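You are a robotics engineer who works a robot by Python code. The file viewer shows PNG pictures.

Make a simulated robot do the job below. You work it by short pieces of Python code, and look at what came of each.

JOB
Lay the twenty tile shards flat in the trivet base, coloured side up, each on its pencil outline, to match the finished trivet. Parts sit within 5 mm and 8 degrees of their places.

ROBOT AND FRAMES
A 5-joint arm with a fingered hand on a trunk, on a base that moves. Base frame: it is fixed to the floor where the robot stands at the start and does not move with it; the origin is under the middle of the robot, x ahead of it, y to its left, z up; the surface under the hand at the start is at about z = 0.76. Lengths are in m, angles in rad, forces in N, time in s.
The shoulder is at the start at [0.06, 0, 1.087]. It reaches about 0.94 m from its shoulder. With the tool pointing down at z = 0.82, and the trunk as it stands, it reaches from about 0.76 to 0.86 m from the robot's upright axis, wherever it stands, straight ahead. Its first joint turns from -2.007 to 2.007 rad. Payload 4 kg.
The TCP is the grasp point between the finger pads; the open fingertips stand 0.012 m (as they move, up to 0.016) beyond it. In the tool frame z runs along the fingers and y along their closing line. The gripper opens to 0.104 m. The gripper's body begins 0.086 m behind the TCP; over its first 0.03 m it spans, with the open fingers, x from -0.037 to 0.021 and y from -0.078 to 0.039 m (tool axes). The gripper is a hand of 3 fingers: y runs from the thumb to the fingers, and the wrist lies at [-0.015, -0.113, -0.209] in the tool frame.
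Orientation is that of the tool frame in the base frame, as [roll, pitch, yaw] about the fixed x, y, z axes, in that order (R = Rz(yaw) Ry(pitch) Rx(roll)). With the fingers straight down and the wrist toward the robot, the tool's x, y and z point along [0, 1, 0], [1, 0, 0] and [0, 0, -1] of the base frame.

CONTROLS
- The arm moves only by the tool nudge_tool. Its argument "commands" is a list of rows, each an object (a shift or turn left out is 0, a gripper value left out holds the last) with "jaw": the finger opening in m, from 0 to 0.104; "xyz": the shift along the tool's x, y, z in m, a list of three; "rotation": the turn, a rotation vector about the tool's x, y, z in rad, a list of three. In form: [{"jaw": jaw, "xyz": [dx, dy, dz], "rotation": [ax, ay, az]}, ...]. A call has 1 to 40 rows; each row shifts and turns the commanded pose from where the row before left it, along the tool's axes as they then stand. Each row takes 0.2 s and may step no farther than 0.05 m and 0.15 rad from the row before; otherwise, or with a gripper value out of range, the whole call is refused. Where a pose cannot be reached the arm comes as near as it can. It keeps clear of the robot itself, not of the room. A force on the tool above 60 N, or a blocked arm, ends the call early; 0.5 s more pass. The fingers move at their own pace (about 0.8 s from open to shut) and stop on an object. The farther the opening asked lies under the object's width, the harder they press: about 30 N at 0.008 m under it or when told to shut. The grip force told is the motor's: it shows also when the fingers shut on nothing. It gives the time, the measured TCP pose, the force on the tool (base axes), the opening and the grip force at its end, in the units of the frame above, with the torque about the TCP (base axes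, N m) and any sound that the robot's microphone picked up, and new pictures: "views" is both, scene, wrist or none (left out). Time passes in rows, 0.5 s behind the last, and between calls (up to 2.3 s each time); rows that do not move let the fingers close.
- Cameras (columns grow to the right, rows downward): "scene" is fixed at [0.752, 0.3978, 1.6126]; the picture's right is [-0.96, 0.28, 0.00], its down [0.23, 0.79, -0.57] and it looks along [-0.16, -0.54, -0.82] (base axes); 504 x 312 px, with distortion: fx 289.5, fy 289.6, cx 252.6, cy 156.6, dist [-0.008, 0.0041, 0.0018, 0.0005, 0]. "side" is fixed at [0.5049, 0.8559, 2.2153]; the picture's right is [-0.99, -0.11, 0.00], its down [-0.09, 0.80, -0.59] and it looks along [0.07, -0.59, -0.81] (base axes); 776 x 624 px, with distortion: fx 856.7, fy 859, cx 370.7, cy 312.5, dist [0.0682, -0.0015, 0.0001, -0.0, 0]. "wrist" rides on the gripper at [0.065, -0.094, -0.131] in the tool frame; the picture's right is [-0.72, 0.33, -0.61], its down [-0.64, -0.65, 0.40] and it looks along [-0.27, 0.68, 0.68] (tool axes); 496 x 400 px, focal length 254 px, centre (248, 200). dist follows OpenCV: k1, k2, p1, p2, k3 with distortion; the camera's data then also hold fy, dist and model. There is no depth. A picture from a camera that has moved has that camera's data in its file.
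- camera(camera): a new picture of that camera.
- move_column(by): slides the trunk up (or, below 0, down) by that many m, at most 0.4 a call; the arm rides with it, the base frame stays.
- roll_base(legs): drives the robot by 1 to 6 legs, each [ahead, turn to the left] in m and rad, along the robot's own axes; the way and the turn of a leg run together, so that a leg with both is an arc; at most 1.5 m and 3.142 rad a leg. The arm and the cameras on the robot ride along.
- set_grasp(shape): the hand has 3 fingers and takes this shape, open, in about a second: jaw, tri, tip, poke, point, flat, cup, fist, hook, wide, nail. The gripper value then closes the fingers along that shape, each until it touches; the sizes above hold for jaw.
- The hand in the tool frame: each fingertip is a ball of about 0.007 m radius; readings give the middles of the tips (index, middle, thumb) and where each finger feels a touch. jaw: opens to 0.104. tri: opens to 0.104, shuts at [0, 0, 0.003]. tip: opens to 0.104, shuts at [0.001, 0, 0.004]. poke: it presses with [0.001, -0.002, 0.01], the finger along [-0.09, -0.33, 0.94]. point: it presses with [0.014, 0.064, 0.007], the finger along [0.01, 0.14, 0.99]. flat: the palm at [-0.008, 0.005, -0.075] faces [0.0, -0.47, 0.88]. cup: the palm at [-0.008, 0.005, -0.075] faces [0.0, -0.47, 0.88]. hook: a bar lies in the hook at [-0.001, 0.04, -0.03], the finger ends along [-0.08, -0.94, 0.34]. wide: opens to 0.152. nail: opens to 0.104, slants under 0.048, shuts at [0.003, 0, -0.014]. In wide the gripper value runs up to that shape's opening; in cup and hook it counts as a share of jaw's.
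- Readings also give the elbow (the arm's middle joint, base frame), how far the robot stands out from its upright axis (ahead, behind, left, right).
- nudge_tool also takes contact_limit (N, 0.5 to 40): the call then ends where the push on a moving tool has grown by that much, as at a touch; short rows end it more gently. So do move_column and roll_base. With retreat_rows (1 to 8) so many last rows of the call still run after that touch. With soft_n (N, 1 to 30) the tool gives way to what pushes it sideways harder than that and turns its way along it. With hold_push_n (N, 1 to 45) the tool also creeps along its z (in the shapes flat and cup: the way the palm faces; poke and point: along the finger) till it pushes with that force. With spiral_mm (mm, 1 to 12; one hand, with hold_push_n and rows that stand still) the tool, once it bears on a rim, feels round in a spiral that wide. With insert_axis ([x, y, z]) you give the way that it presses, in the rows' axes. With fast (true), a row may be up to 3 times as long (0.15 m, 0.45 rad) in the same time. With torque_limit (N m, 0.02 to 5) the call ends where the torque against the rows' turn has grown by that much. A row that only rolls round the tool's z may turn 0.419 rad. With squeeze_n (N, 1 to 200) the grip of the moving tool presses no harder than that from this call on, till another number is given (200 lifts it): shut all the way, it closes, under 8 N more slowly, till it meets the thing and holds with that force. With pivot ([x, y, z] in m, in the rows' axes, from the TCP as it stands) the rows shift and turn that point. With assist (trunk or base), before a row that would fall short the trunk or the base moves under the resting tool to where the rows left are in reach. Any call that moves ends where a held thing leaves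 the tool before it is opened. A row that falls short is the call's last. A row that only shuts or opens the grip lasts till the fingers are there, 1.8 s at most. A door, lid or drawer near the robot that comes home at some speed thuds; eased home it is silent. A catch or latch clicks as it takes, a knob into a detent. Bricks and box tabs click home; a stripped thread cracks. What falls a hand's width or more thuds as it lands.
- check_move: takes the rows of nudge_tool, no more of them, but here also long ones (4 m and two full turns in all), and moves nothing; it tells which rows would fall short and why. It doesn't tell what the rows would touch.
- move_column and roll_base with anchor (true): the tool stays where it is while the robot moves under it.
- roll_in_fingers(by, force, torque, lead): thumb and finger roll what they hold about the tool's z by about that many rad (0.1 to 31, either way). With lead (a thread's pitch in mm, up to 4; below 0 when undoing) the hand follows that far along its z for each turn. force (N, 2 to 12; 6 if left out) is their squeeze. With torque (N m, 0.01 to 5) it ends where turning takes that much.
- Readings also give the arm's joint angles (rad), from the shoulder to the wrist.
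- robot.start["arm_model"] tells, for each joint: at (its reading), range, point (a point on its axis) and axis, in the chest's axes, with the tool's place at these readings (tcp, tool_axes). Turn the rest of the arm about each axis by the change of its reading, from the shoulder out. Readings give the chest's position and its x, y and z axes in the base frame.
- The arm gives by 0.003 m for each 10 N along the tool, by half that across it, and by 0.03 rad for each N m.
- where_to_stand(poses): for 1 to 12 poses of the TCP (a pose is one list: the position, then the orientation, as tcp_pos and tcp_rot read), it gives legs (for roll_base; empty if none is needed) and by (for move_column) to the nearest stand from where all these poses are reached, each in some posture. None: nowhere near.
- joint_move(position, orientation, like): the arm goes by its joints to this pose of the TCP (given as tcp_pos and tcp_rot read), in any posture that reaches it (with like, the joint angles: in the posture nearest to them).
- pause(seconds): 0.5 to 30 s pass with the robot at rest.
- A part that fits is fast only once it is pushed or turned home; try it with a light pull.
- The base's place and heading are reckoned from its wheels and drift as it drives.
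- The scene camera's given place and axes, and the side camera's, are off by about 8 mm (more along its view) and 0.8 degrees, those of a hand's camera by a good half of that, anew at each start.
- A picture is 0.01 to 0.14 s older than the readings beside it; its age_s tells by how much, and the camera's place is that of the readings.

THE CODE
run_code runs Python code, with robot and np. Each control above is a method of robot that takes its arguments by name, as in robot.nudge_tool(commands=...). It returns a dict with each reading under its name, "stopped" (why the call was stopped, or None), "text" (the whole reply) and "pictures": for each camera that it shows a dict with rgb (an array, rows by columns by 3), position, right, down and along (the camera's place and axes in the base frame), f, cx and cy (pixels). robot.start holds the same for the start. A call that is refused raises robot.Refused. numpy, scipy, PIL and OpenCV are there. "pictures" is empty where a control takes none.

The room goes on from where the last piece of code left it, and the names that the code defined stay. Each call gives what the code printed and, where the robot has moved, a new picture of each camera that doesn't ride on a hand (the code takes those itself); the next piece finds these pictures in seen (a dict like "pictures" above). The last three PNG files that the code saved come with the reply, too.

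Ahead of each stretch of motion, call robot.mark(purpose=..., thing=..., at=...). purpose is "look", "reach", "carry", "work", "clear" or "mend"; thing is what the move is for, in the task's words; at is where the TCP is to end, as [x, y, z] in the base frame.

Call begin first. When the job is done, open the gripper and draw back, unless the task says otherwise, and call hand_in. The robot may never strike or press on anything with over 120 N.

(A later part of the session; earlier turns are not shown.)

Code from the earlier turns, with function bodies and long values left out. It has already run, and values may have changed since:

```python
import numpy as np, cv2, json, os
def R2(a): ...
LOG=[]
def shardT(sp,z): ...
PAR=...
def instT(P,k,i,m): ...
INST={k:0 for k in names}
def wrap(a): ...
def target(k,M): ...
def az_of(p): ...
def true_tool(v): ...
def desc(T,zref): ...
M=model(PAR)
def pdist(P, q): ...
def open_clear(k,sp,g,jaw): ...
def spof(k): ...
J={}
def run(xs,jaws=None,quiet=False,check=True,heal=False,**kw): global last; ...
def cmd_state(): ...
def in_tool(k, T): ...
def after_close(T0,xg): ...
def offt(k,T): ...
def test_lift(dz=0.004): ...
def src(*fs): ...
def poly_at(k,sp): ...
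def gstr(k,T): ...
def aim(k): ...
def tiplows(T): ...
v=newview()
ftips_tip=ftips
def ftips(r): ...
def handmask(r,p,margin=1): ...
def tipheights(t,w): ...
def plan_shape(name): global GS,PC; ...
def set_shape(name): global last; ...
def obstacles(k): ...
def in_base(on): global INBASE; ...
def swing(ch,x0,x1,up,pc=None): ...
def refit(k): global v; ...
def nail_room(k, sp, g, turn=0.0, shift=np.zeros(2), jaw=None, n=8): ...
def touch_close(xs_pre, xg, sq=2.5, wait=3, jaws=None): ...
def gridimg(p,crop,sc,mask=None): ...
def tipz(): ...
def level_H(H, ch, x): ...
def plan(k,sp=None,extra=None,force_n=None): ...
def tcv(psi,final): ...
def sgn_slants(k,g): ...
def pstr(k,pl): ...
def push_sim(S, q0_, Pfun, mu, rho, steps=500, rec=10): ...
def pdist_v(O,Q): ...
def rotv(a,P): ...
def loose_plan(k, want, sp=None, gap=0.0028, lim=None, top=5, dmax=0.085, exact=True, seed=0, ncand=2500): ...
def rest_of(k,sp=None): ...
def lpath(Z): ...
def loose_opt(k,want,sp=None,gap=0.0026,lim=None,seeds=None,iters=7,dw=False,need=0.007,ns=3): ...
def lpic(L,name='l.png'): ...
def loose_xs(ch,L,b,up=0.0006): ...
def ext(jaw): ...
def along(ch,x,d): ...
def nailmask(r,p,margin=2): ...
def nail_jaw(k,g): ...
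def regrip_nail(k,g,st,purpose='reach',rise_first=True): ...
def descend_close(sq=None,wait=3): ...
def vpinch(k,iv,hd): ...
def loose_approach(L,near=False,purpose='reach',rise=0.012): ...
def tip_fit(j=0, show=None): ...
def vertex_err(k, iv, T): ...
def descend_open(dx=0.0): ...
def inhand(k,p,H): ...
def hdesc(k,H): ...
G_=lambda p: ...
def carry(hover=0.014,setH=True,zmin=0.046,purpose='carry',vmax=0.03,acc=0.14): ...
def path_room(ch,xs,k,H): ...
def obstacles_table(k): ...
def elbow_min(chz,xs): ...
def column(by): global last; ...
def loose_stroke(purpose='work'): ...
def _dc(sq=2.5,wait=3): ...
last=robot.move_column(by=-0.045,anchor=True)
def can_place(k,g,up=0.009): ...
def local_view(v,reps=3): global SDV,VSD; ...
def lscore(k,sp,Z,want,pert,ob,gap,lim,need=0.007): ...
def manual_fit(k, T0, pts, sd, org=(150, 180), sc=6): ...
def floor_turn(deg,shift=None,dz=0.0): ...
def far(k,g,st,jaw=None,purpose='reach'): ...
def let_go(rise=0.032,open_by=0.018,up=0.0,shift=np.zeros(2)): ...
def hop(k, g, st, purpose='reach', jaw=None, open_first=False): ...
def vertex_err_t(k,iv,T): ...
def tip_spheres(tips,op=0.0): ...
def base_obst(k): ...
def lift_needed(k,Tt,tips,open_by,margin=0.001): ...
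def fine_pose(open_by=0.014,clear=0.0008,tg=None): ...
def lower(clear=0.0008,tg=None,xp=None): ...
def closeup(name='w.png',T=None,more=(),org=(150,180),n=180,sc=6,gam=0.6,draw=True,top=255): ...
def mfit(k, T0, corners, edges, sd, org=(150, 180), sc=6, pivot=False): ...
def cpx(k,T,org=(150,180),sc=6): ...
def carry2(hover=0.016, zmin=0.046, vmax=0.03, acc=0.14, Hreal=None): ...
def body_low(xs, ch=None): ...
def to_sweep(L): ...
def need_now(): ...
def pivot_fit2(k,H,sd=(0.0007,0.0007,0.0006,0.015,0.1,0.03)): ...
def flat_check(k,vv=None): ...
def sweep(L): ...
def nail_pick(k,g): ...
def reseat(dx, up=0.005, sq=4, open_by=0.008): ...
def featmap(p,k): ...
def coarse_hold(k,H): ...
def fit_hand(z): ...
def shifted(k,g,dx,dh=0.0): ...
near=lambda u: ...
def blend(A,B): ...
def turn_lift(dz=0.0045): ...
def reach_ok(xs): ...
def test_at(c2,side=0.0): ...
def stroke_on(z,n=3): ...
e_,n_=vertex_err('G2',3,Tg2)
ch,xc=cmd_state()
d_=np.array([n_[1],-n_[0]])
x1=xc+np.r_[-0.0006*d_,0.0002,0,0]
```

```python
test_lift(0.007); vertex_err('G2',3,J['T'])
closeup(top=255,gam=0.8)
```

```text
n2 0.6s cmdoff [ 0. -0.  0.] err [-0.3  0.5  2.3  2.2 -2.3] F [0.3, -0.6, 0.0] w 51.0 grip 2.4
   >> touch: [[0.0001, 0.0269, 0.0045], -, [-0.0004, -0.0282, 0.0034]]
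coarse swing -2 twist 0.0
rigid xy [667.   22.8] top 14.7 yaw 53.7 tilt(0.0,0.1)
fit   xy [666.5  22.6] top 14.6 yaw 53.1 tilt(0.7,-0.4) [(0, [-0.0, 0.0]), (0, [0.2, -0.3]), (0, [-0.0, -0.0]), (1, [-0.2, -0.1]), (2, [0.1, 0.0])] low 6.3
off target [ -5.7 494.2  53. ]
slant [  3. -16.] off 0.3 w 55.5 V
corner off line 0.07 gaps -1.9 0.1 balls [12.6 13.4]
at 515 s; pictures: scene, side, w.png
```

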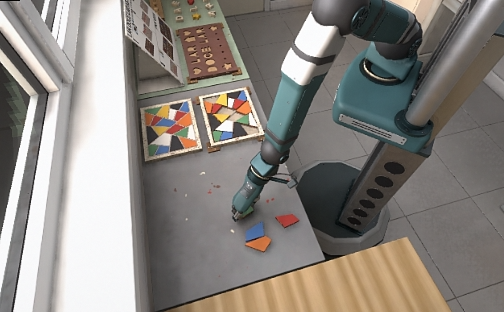

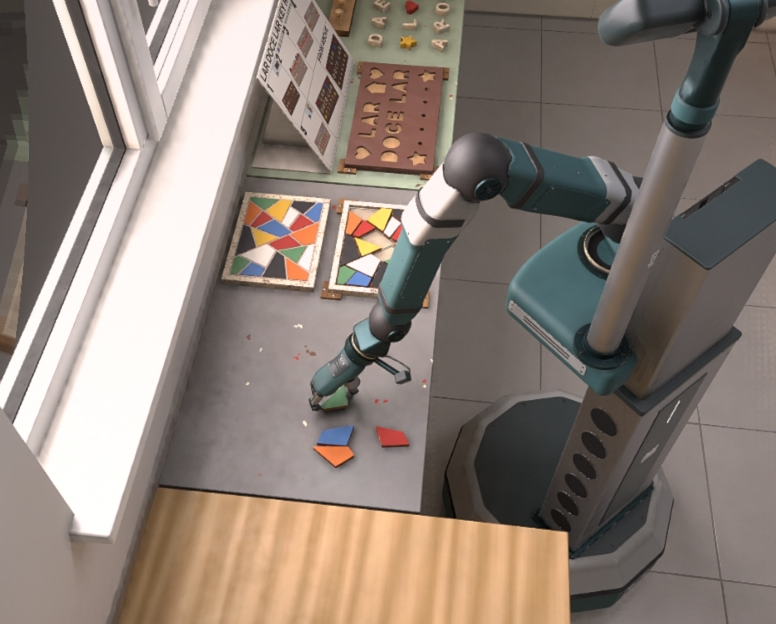

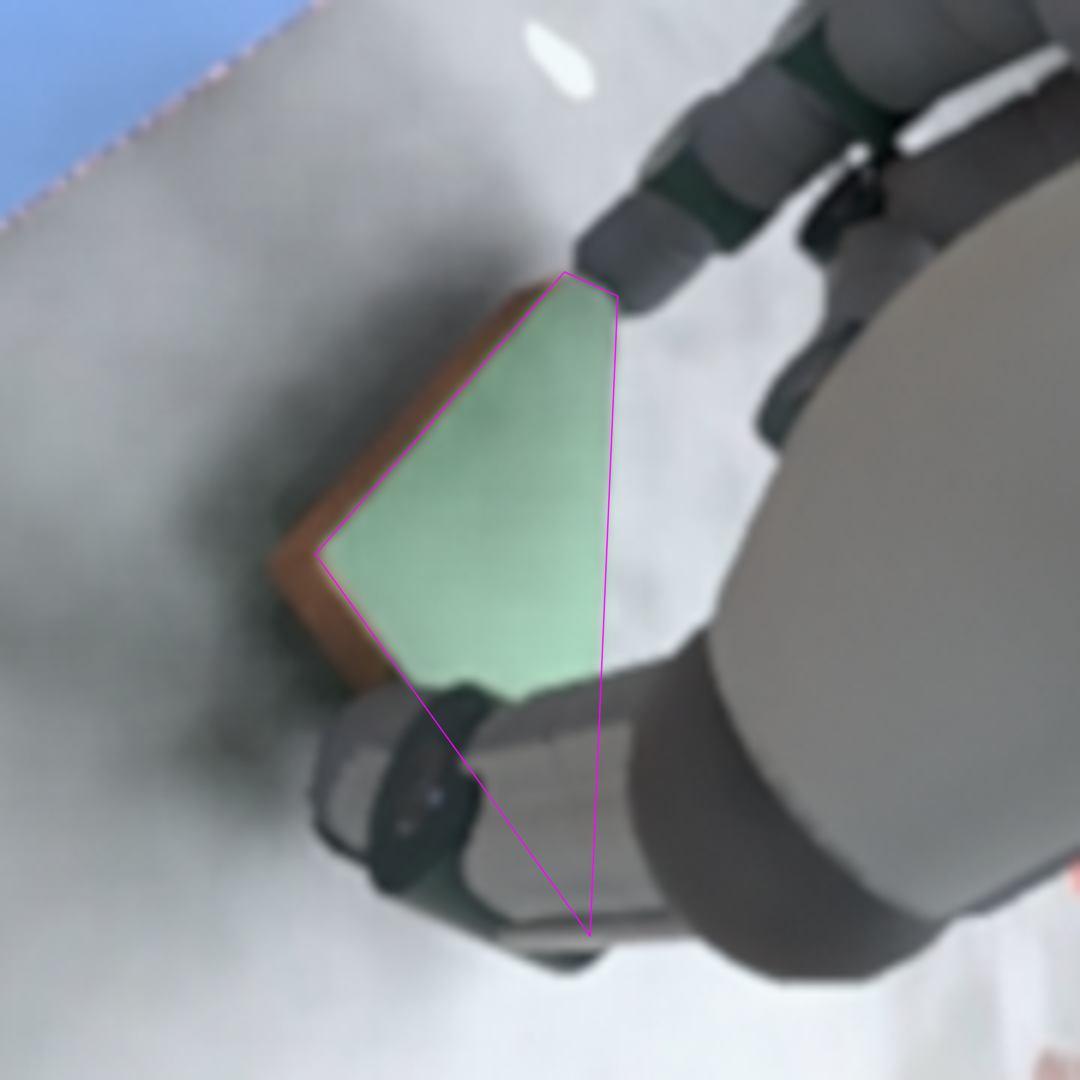

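```python
HG2=J['H'].copy()
carry(hover=0.014,setH=False,vmax=0.027)
closeup(top=255,gam=0.8)
```

```text
plan xy [ 672.1 -471.7] top 22.0 yaw 0.1 tilt(-0.1,-0.3)
least room under the shard on the way 7.0
  n24 5.2s cmdoff [ 0. -0.  0.] err [-0.4 -0.8 -1.3  3.2 -2.9] F [1.2, -0.1, 0.0] w 50.6 grip 2.7
   >> touch: [[0.0, 0.0271, 0.0044], -, [-0.0018, -0.0272, 0.0045]]
n36 mad 0.25 corr [-1.   0.3  0.7  2.7  0.6  0.3] sd 0.13 cmd-seen [ 0.2 -0.7  1.7 -0.9  6.3]
coarse swing 2 twist -1.5
rigid xy [ 672.  -470.7] top 22.3 yaw 0.6 tilt(0.0,-0.2)
fit   xy [ 671.4 -470.4] top 22.6 yaw 0.7 tilt(-0.1,-2.2) [(0, [-0.0, 0.0]), (0, [0.2, -0.2]), (0, [-0.0, -0.1]), (1, [-0.5, -0.5]), (1, [0.1, 0.2]), (2, [0.2, 0.3])] low 14.0
off target [-0.8  1.1  0.6]
gaps {'Y2': np.float64(1.7), 'R1': np.float64(3.0), 'O1': np.float64(3.8), 'rimx': np.float64(3.7), 'rimy': np.float64(3.7)}
at 520 s; pictures: scene, side, w.png
```

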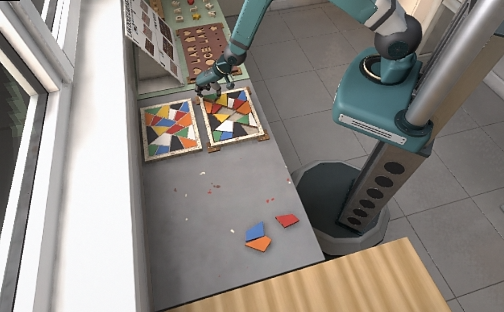

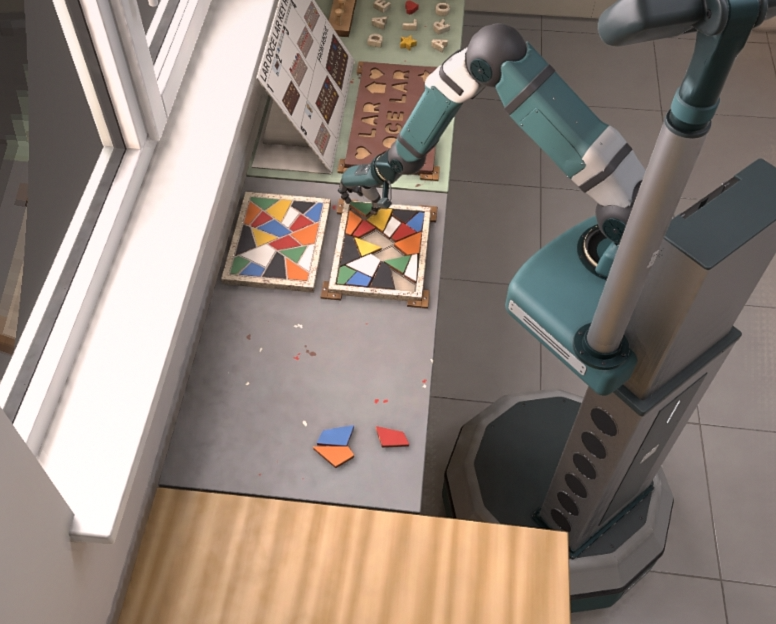

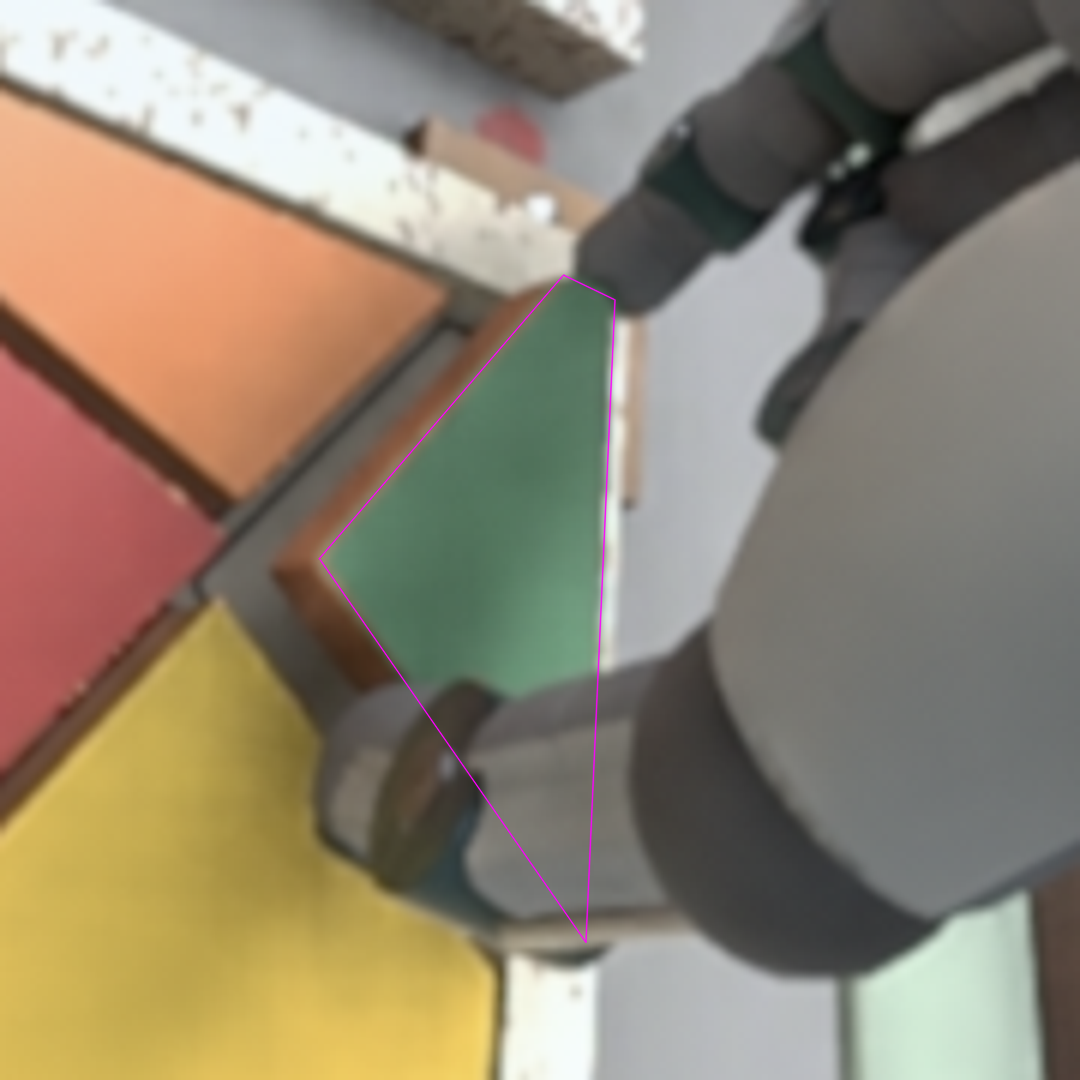

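```python
tgG=aim('G2'); print(((tgG-target('G2',M))*[1e3,1e3,57.3]).round(2), gstr('G2',shardT(tgG,M['zf']+M['th'])))
lower(xp=fine_pose(clear=0.0011,tg=tgG))
Tq=true_tool(v)@HG2; print('from lift-off',desc(Tq,M['zf']),offt('G2',Tq),gstr('G2',Tq))
closeup(top=255,gam=0.8,more=[(n_,instT(PAR,n_,INST[n_],M)) for n_ in ('Y2','O1')])
```

```text
[-0.13 -0.11  0.  ] {'Y2': np.float64(2.7), 'R1': np.float64(3.4), 'O1': np.float64(4.6), 'rimx': np.float64(3.1), 'rimy': np.float64(2.9)}
{(0, 'floor'): np.float64(0.1), (0, 'rim'): np.float64(7.6), (1, 'floor'): np.float64(4.2), (1, 'Y2'): np.float64(12.2)} plan xy [ 672.1 -471.7] top 21.4 yaw 0.1 tilt(-0.1,-0.2)
move [  0.6  -1.1  -1.5 -12.1   7.5]
  n2 0.6s cmdoff [ 0. -0.  0.] err [ 0.3  1.  -0.3  1.3  3. ] F [-0.4, 0.0, 0.4] w 50.6 grip 1.9
   >> touch: [[-0.0013, 0.0275, 0.0044], -, [-0.0014, -0.0279, 0.0044]]
n36 mad 0.25 corr [-0.8  1.8  0.8  2.3 -0.  -0.7] sd 0.12 cmd-seen [ 0.6 -1.1  1.7  2.3  1.1]
coarse swing -2 twist -1.5
rigid xy [ 671.9 -471.1] top 21.0 yaw 0.0 tilt(-1.1,-2.1)
fit   xy [ 671.9 -471.1] top 21.0 yaw -0.1 tilt(-0.3,-1.2) [(0, [-0.0, 0.0]), (0, [0.2, -0.3]), (0, [-0.0, -0.0]), (1, [-0.7, -0.6]), (1, [-0.0, 0.2]), (2, [1.3, 1.4]), (2, [0.1, 0.3])] low 12.5
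off target [-0.4  0.5 -0.2]
tip lows [13.2 11.6] gaps {'Y2': np.float64(2.0), 'R1': np.float64(3.0), 'O1': np.float64(4.3), 'rimx': np.float64(3.4), 'rimy': np.float64(3.4)}
from lift-off xy [ 672.5 -471.4] top 20.7 yaw -0.1 tilt(-1.0,-0.1) [ 0.2  0.1 -0.1] {'Y2': np.float64(2.8), 'R1': np.float64(2.9), 'O1': np.float64(4.2), 'rimx': np.float64(2.8), 'rimy': np.float64(3.1)}
at 521 s; pictures: scene, side, w.png
```

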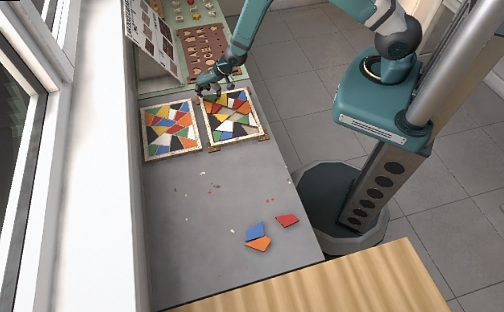

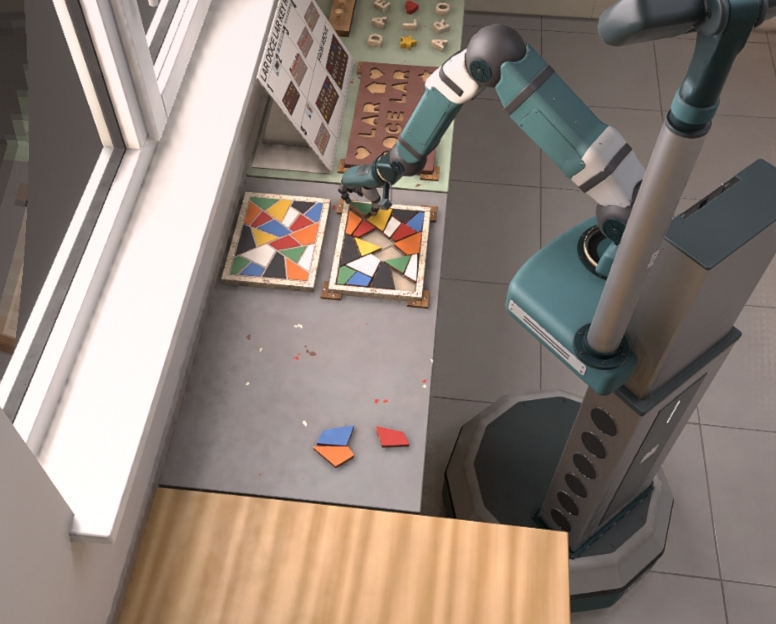

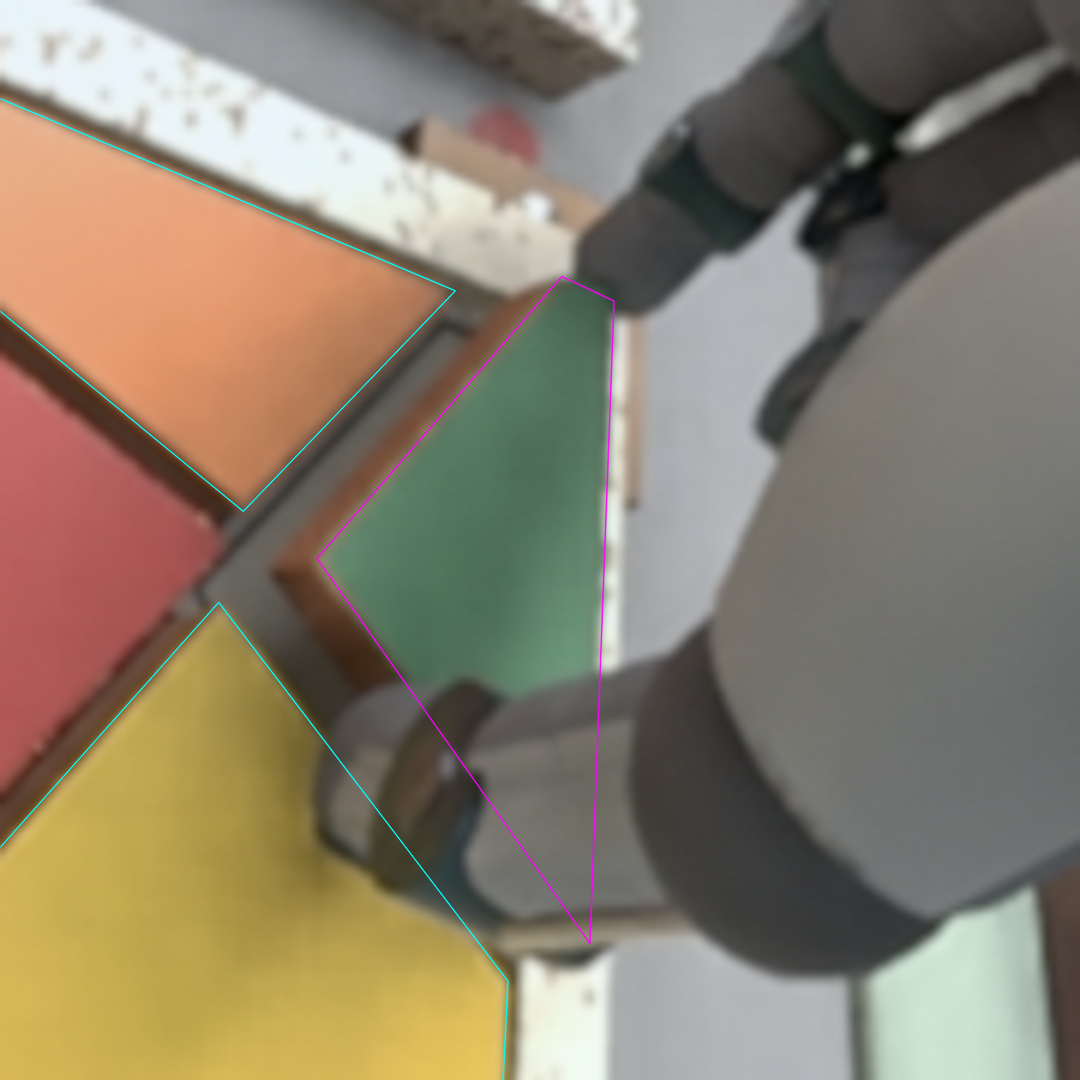

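```python
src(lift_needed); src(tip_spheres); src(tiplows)
Tt=true_tool(v); print(ftips(last), np.array(last['fingertips']))
for ob in (0.0,0.008,0.014): print(ob,{kk:round(x*1e3,1) for kk,x in lift_needed('G2',Tt,ftips(last),ob).items()})
```

```text
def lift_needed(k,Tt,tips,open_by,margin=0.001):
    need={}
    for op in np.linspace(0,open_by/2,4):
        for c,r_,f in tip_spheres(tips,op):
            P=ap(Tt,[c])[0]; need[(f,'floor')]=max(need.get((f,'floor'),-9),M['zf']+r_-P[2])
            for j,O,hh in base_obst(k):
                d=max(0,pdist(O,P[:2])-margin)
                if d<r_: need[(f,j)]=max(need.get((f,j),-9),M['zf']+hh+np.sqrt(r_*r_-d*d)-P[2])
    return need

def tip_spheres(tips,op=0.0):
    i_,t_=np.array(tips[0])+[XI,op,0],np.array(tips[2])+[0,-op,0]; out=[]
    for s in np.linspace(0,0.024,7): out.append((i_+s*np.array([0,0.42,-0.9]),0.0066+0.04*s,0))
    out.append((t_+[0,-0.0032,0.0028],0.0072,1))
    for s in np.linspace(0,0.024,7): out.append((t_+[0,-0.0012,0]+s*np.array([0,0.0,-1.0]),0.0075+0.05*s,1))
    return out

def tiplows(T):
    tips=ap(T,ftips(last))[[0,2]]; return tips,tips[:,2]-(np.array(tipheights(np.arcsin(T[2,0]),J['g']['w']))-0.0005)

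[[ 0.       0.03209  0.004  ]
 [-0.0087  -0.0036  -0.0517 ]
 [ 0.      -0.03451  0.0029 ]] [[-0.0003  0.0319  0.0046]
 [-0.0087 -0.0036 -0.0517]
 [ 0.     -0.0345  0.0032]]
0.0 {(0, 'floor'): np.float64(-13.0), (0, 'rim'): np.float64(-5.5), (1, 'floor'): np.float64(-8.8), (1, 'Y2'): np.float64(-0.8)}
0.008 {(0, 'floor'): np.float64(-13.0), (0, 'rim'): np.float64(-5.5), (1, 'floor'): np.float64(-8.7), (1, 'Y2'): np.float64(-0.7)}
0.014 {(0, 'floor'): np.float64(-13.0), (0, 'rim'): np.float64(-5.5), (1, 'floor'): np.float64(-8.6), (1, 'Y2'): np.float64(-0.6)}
at 521 s; pictures: none, as the robot has not moved
```

```python
let_go(rise=0.034,open_by=0.016,up=-0.0025,shift=np.array([0.0001,-0.0002]))
closeup(top=255,gam=0.8)
flat_check('G2')
```

```text
n7 2.3s cmdoff [-0.  0. -0.] err [ 1.5  0.5  0.9 -1.5  0.6] F [0.5, -0.8, 1.0] w 69.5 grip 0.1
n43 mad 0.24 corr [-0.2  0.9 -0.1  3.1  0.1 -0.9] sd 0.14
PLACED G2 off [-0.2 -1.9  0. ] [array([0.1, 0.2]), array([0.2, 0. ]), array([0.5, 0.2]), array([-0.4, -0.6])]
gaps {'Y2': np.float64(3.8), 'R1': np.float64(4.9), 'O1': np.float64(6.0), 'rimx': np.float64(3.2), 'rimy': np.float64(1.1)}
G2 xy [ 671.6 -472.6] top 9.4 yaw -0.3 tilt(1.6,1.1) sd [0.2 0.3 0.5 0.5 0.5 0.3] 9
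at 523 s; pictures: scene, side, p.png, w.png
```

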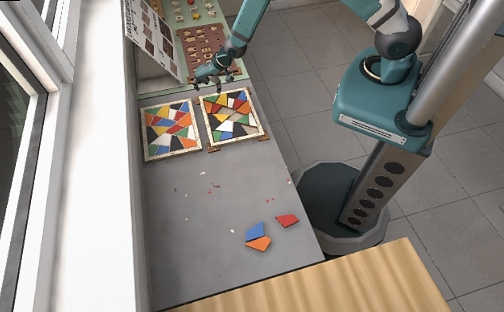

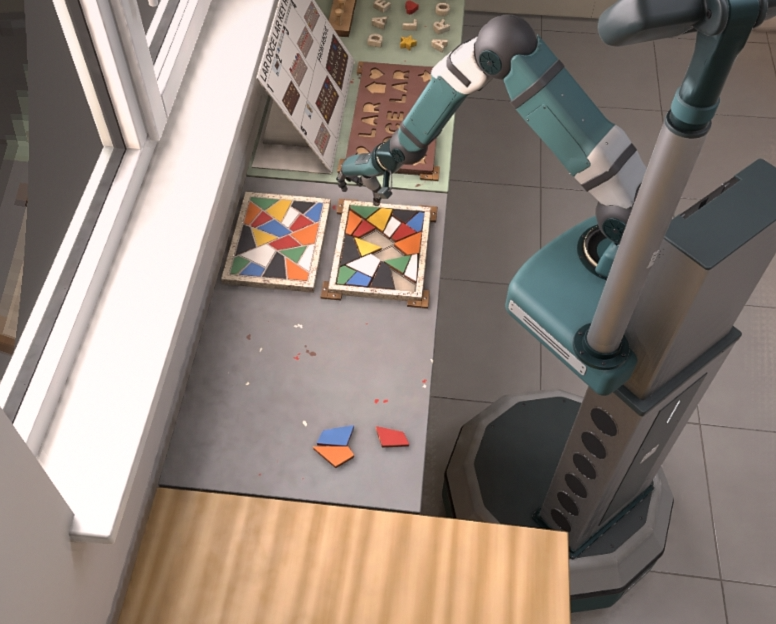

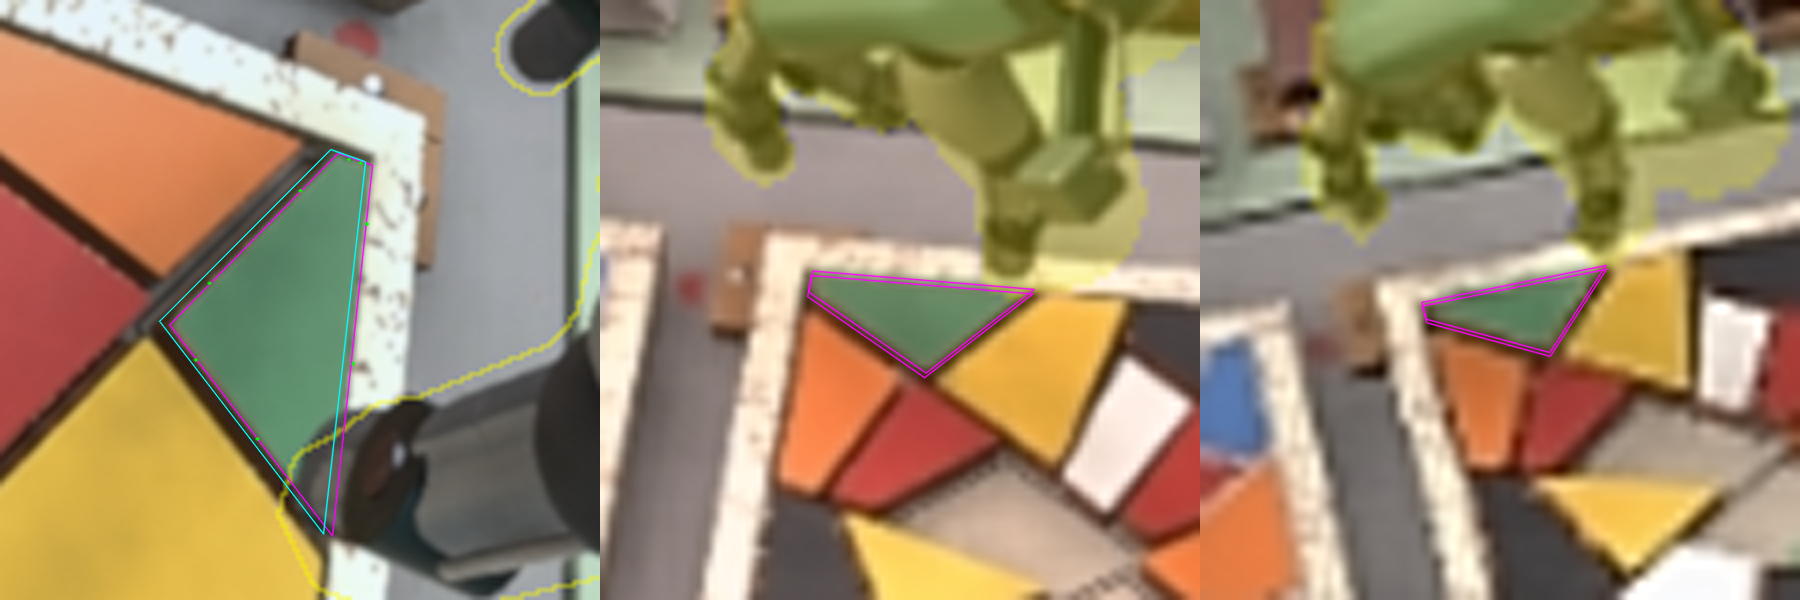

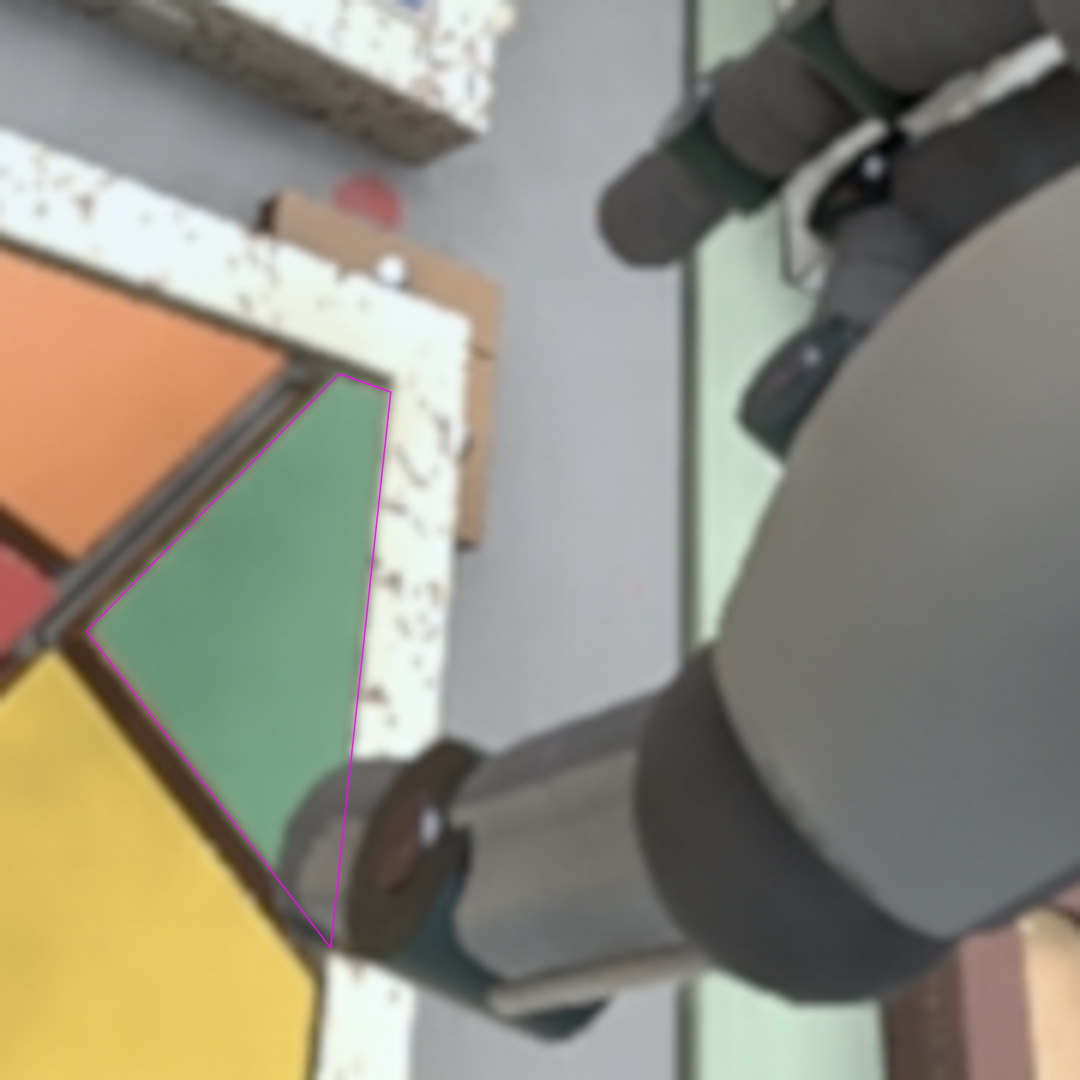

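```python
LGOAL=lambda E: 150*np.maximum(0,0.650-E[...,0])+150*np.maximum(0,E[...,0]-0.70)+100*np.maximum(0,E[...,1]-0.06)
LL=loose_opt('B2',-88,ns=4,iters=8,need=0.007,lim=(-46,45)); LGOAL=None; lpic(LL)
ch,x0=cmd_state(); print(body_low(loose_xs(ch,LL,np.zeros(5))),LL['end'])
```

```text
sc 69.3 psi0 42 hand turn -86 w 43 -> got -82 (-83..-81) shift [-13.   4.] room -12.7 corner 10.4
  sc 69.4 psi0 42 hand turn -87 w 43 -> got -82 (-83..-81) shift [-13.  -7.] room -12.7 corner 10.0
  sc 69.5 psi0 42 hand turn -86 w 43 -> got -82 (-83..-81) shift [-19.   1.] room -12.7 corner 10.8
  sc 69.5 psi0 43 hand turn -88 w 43 -> got -83 (-84..-82) shift [-12.   0.] room -12.9 corner 11.9
BEST sc 72.0 psi 43>-44 w 41+0 push [13. 14.] -> got -84 sd 1.2 (-87..-82) shift [-14. -20.] room -12.1 corner 5.8 gap 2.6
(np.float64(13.7), array([0.645, 0.037, 0.792])) [ 0.64194303  0.07536876 -3.98493159]
at 523 s; pictures: scene, side, l.png
```

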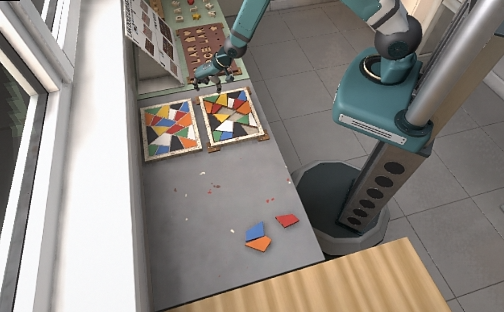

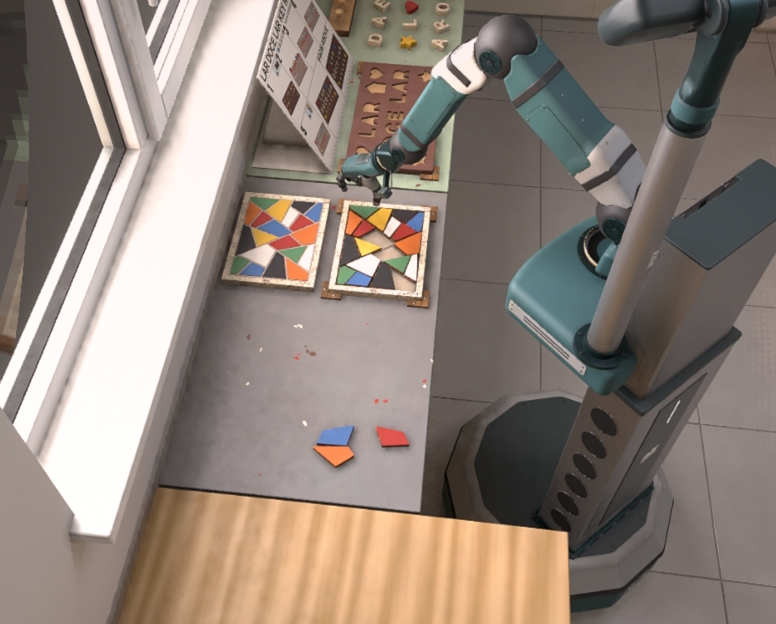

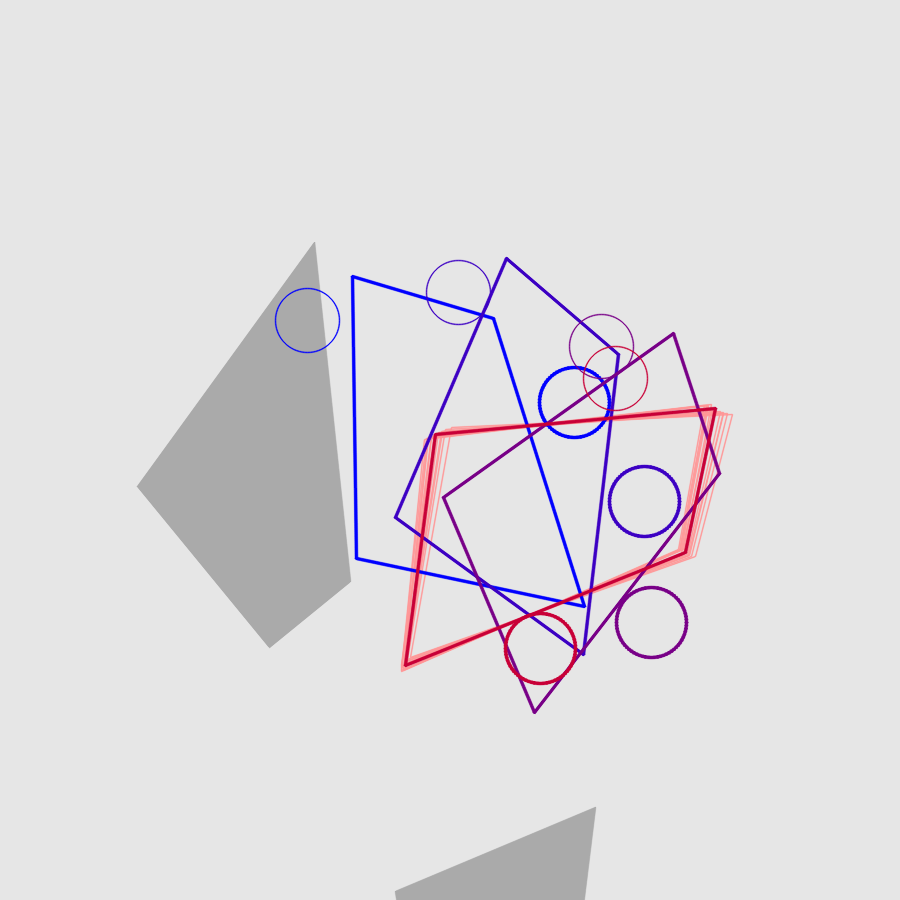

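```python
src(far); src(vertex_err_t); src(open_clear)
sp=spof('O3'); PB=poly_at('B2',spof('B2'))
for hd,dx in [(1.5,0.0004),(2.5,0.0004),(3,0.0),(3,0.0004),(4,0.0)]:
    g_=shifted('O3',vpinch('O3',2,hd),dx); h=g_['h']+sp[2]; c_=sp[:2]+R2(sp[2])@g_['mid']; d_=np.array([np.cos(h),np.sin(h)])
    print(hd,dx,np.degrees(g_['ob']).round(1),'off %.2f w %.1f'%(g_['off']*1e3,g_['w']*1e3),g_['vert'],'psi %.1f'%np.degrees(wrap(h-az_of(sp))),'thumb to B2 shut %.1f open %.1f'%tuple((pdist(PB,c_-d_*(g_['w']/2+0.007+o))-0.007)*1e3 for o in (0,0.00225)),can_place('O3',g_))
```

```text
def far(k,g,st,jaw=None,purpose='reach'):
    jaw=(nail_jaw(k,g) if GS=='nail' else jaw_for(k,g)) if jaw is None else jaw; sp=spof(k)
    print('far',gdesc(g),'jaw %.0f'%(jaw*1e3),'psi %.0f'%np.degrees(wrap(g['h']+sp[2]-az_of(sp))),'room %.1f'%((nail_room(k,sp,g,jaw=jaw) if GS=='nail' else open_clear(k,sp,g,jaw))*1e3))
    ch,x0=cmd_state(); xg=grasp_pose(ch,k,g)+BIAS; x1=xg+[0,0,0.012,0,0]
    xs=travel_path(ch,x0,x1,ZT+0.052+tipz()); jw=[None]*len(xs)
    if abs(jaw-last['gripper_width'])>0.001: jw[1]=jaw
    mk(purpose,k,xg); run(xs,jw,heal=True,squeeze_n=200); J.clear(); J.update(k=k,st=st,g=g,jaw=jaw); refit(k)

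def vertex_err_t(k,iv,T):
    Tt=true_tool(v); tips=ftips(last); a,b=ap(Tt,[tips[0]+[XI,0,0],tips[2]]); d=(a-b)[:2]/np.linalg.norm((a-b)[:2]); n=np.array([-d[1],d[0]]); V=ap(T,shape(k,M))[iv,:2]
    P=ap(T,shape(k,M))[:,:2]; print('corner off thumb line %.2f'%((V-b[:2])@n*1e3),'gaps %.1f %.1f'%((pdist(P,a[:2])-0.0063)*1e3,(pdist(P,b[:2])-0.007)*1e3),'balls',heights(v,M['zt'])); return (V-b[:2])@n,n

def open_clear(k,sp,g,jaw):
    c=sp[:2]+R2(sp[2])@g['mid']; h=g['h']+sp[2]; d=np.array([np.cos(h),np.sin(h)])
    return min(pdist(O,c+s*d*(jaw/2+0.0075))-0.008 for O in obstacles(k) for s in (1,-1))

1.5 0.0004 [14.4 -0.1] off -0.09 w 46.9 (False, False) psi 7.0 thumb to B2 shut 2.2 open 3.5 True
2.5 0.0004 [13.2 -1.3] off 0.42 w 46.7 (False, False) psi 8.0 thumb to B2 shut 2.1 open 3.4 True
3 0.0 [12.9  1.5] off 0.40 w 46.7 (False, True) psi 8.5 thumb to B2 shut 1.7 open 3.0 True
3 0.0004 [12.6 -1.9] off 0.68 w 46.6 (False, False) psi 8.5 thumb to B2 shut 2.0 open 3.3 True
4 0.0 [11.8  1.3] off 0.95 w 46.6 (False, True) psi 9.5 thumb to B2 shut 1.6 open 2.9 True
at 523 s; pictures: scene, side
```

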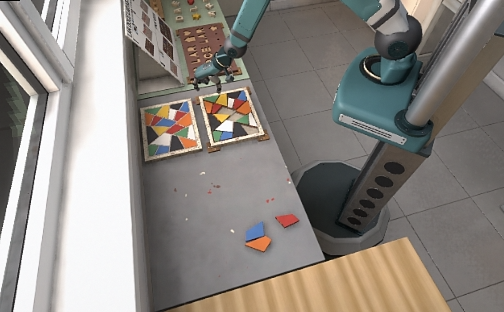

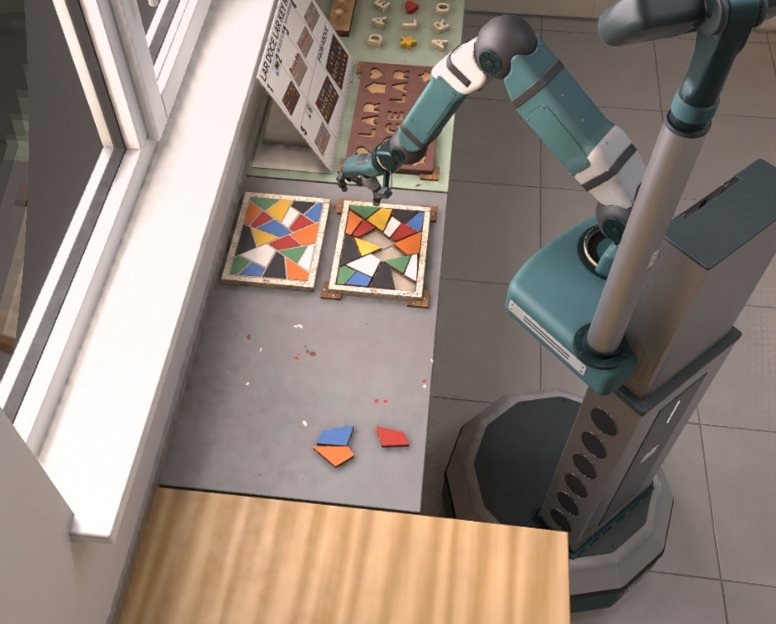

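```python
gO3=shifted('O3',vpinch('O3',2,4.0),0.0004)
far('O3',gO3,dict(a=0,b=rest_of('O3'),final=True),jaw=gO3['w']+0.0048)
closeup(T=instT(PAR,'O3',INST['O3'],M),top=255,gam=0.8,more=[('B2',instT(PAR,'B2',INST['B2'],M))])
```

```text
far slant [11. -3.] w 46 off 1.2 corner 0.0 V jaw 51 psi 9 room 2.6
  n16 3.7s cmdoff [ 0. -0.  0.] err [-1.2  0.2 -0.4 -0.9  5.6] F [0.2, 1.0, -0.6] w 50.1 grip 0.1
n4 mad 0.06 corr [ 0.4  0.9  0.3 -0.8 -0.5 -0. ] sd 0.65 cmd-seen [-0.1  0.1  2.1 -0.5 -1.7] shard moved [-0.  -0.2 -0.4] [array([ 0.4, -0.1]), array([-0.1, -0.4]), array([ 0.3, -0. ]), array([-0.2, -0.5])]
at 527 s; pictures: scene, side, w.png
```

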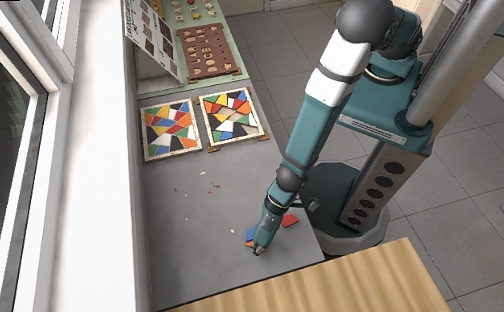

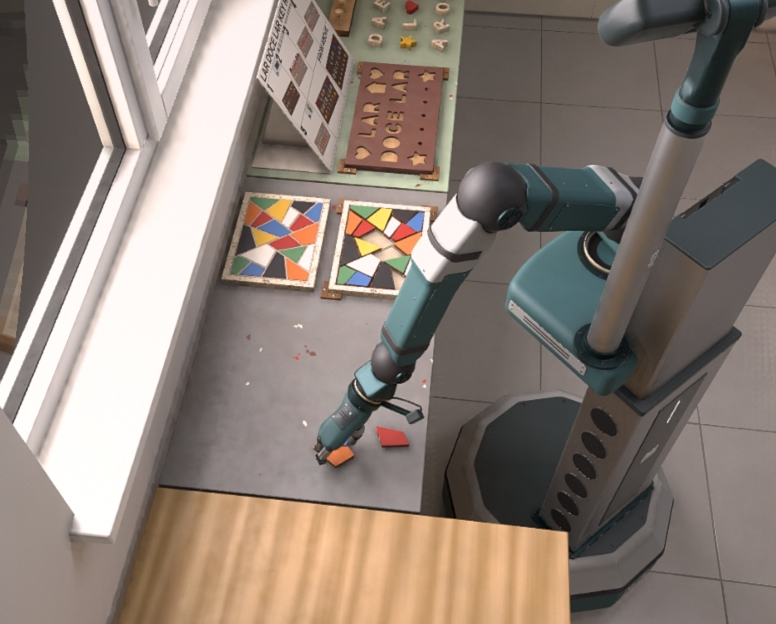

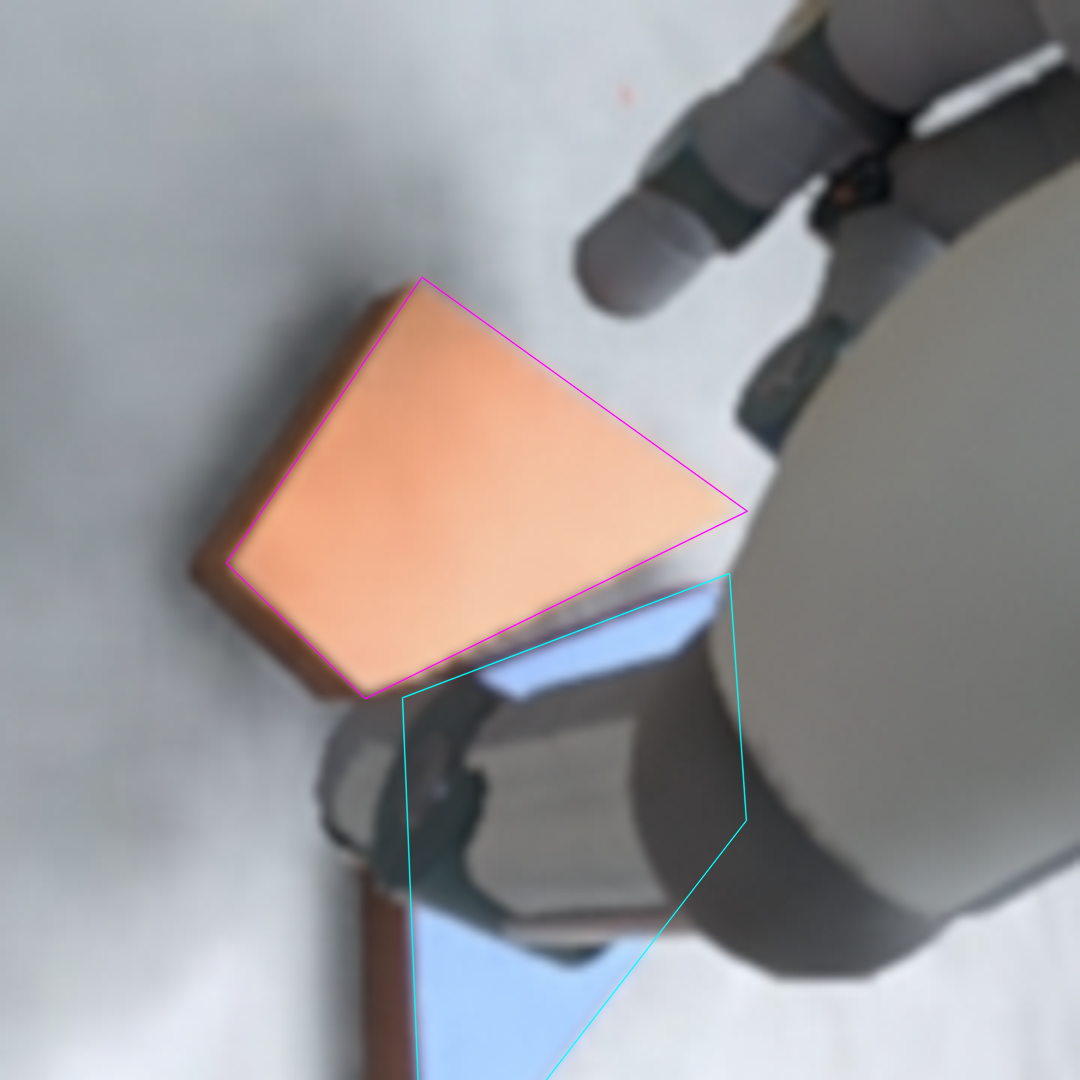

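```python
descend_open(0)
TO3=instT(PAR,'O3',INST['O3'],M); e_,n_=vertex_err_t('O3',2,TO3); print(in_tool('O3',TO3))
closeup(T=TO3,top=255,gam=0.8,more=[('B2',instT(PAR,'B2',INST['B2'],M))])
```

```text
n6 1.9s cmdoff [-0.  0. -0.] err [-1.2  1.   1.5 -3.5 -0.1] F [0.0, -0.4, 1.5] w 50.4 grip 0.0
   >> touch: [-, -, [0.0045, -0.0383, 0.0123]]
   >> stopped in row 6: the force on the tool changed by as much as was asked; the commanded pose now lies on the row's line, as far along as the tool got
cmd-plan [ 0.   0.2 -1.1  0.1  0.2]
n4 mad 0.04 corr [ 0.3 -0.4  1.6 -0.5  0.5  1.1] sd 0.60 cmd-seen [-0.4  0.5  1.8 -0.4  7.7] shard moved [-0.   0.2  0.1] [array([0.7, 0. ]), array([-0.2, -0.3]), array([0.7, 0. ]), array([-0.4, -0.5])]
corner off thumb line 0.35 gaps 1.8 3.1 balls [5.8 6.7]
slant [12.  5.] off 0.9 w 46.6 V
at 529 s; pictures: scene, side, w.png
```

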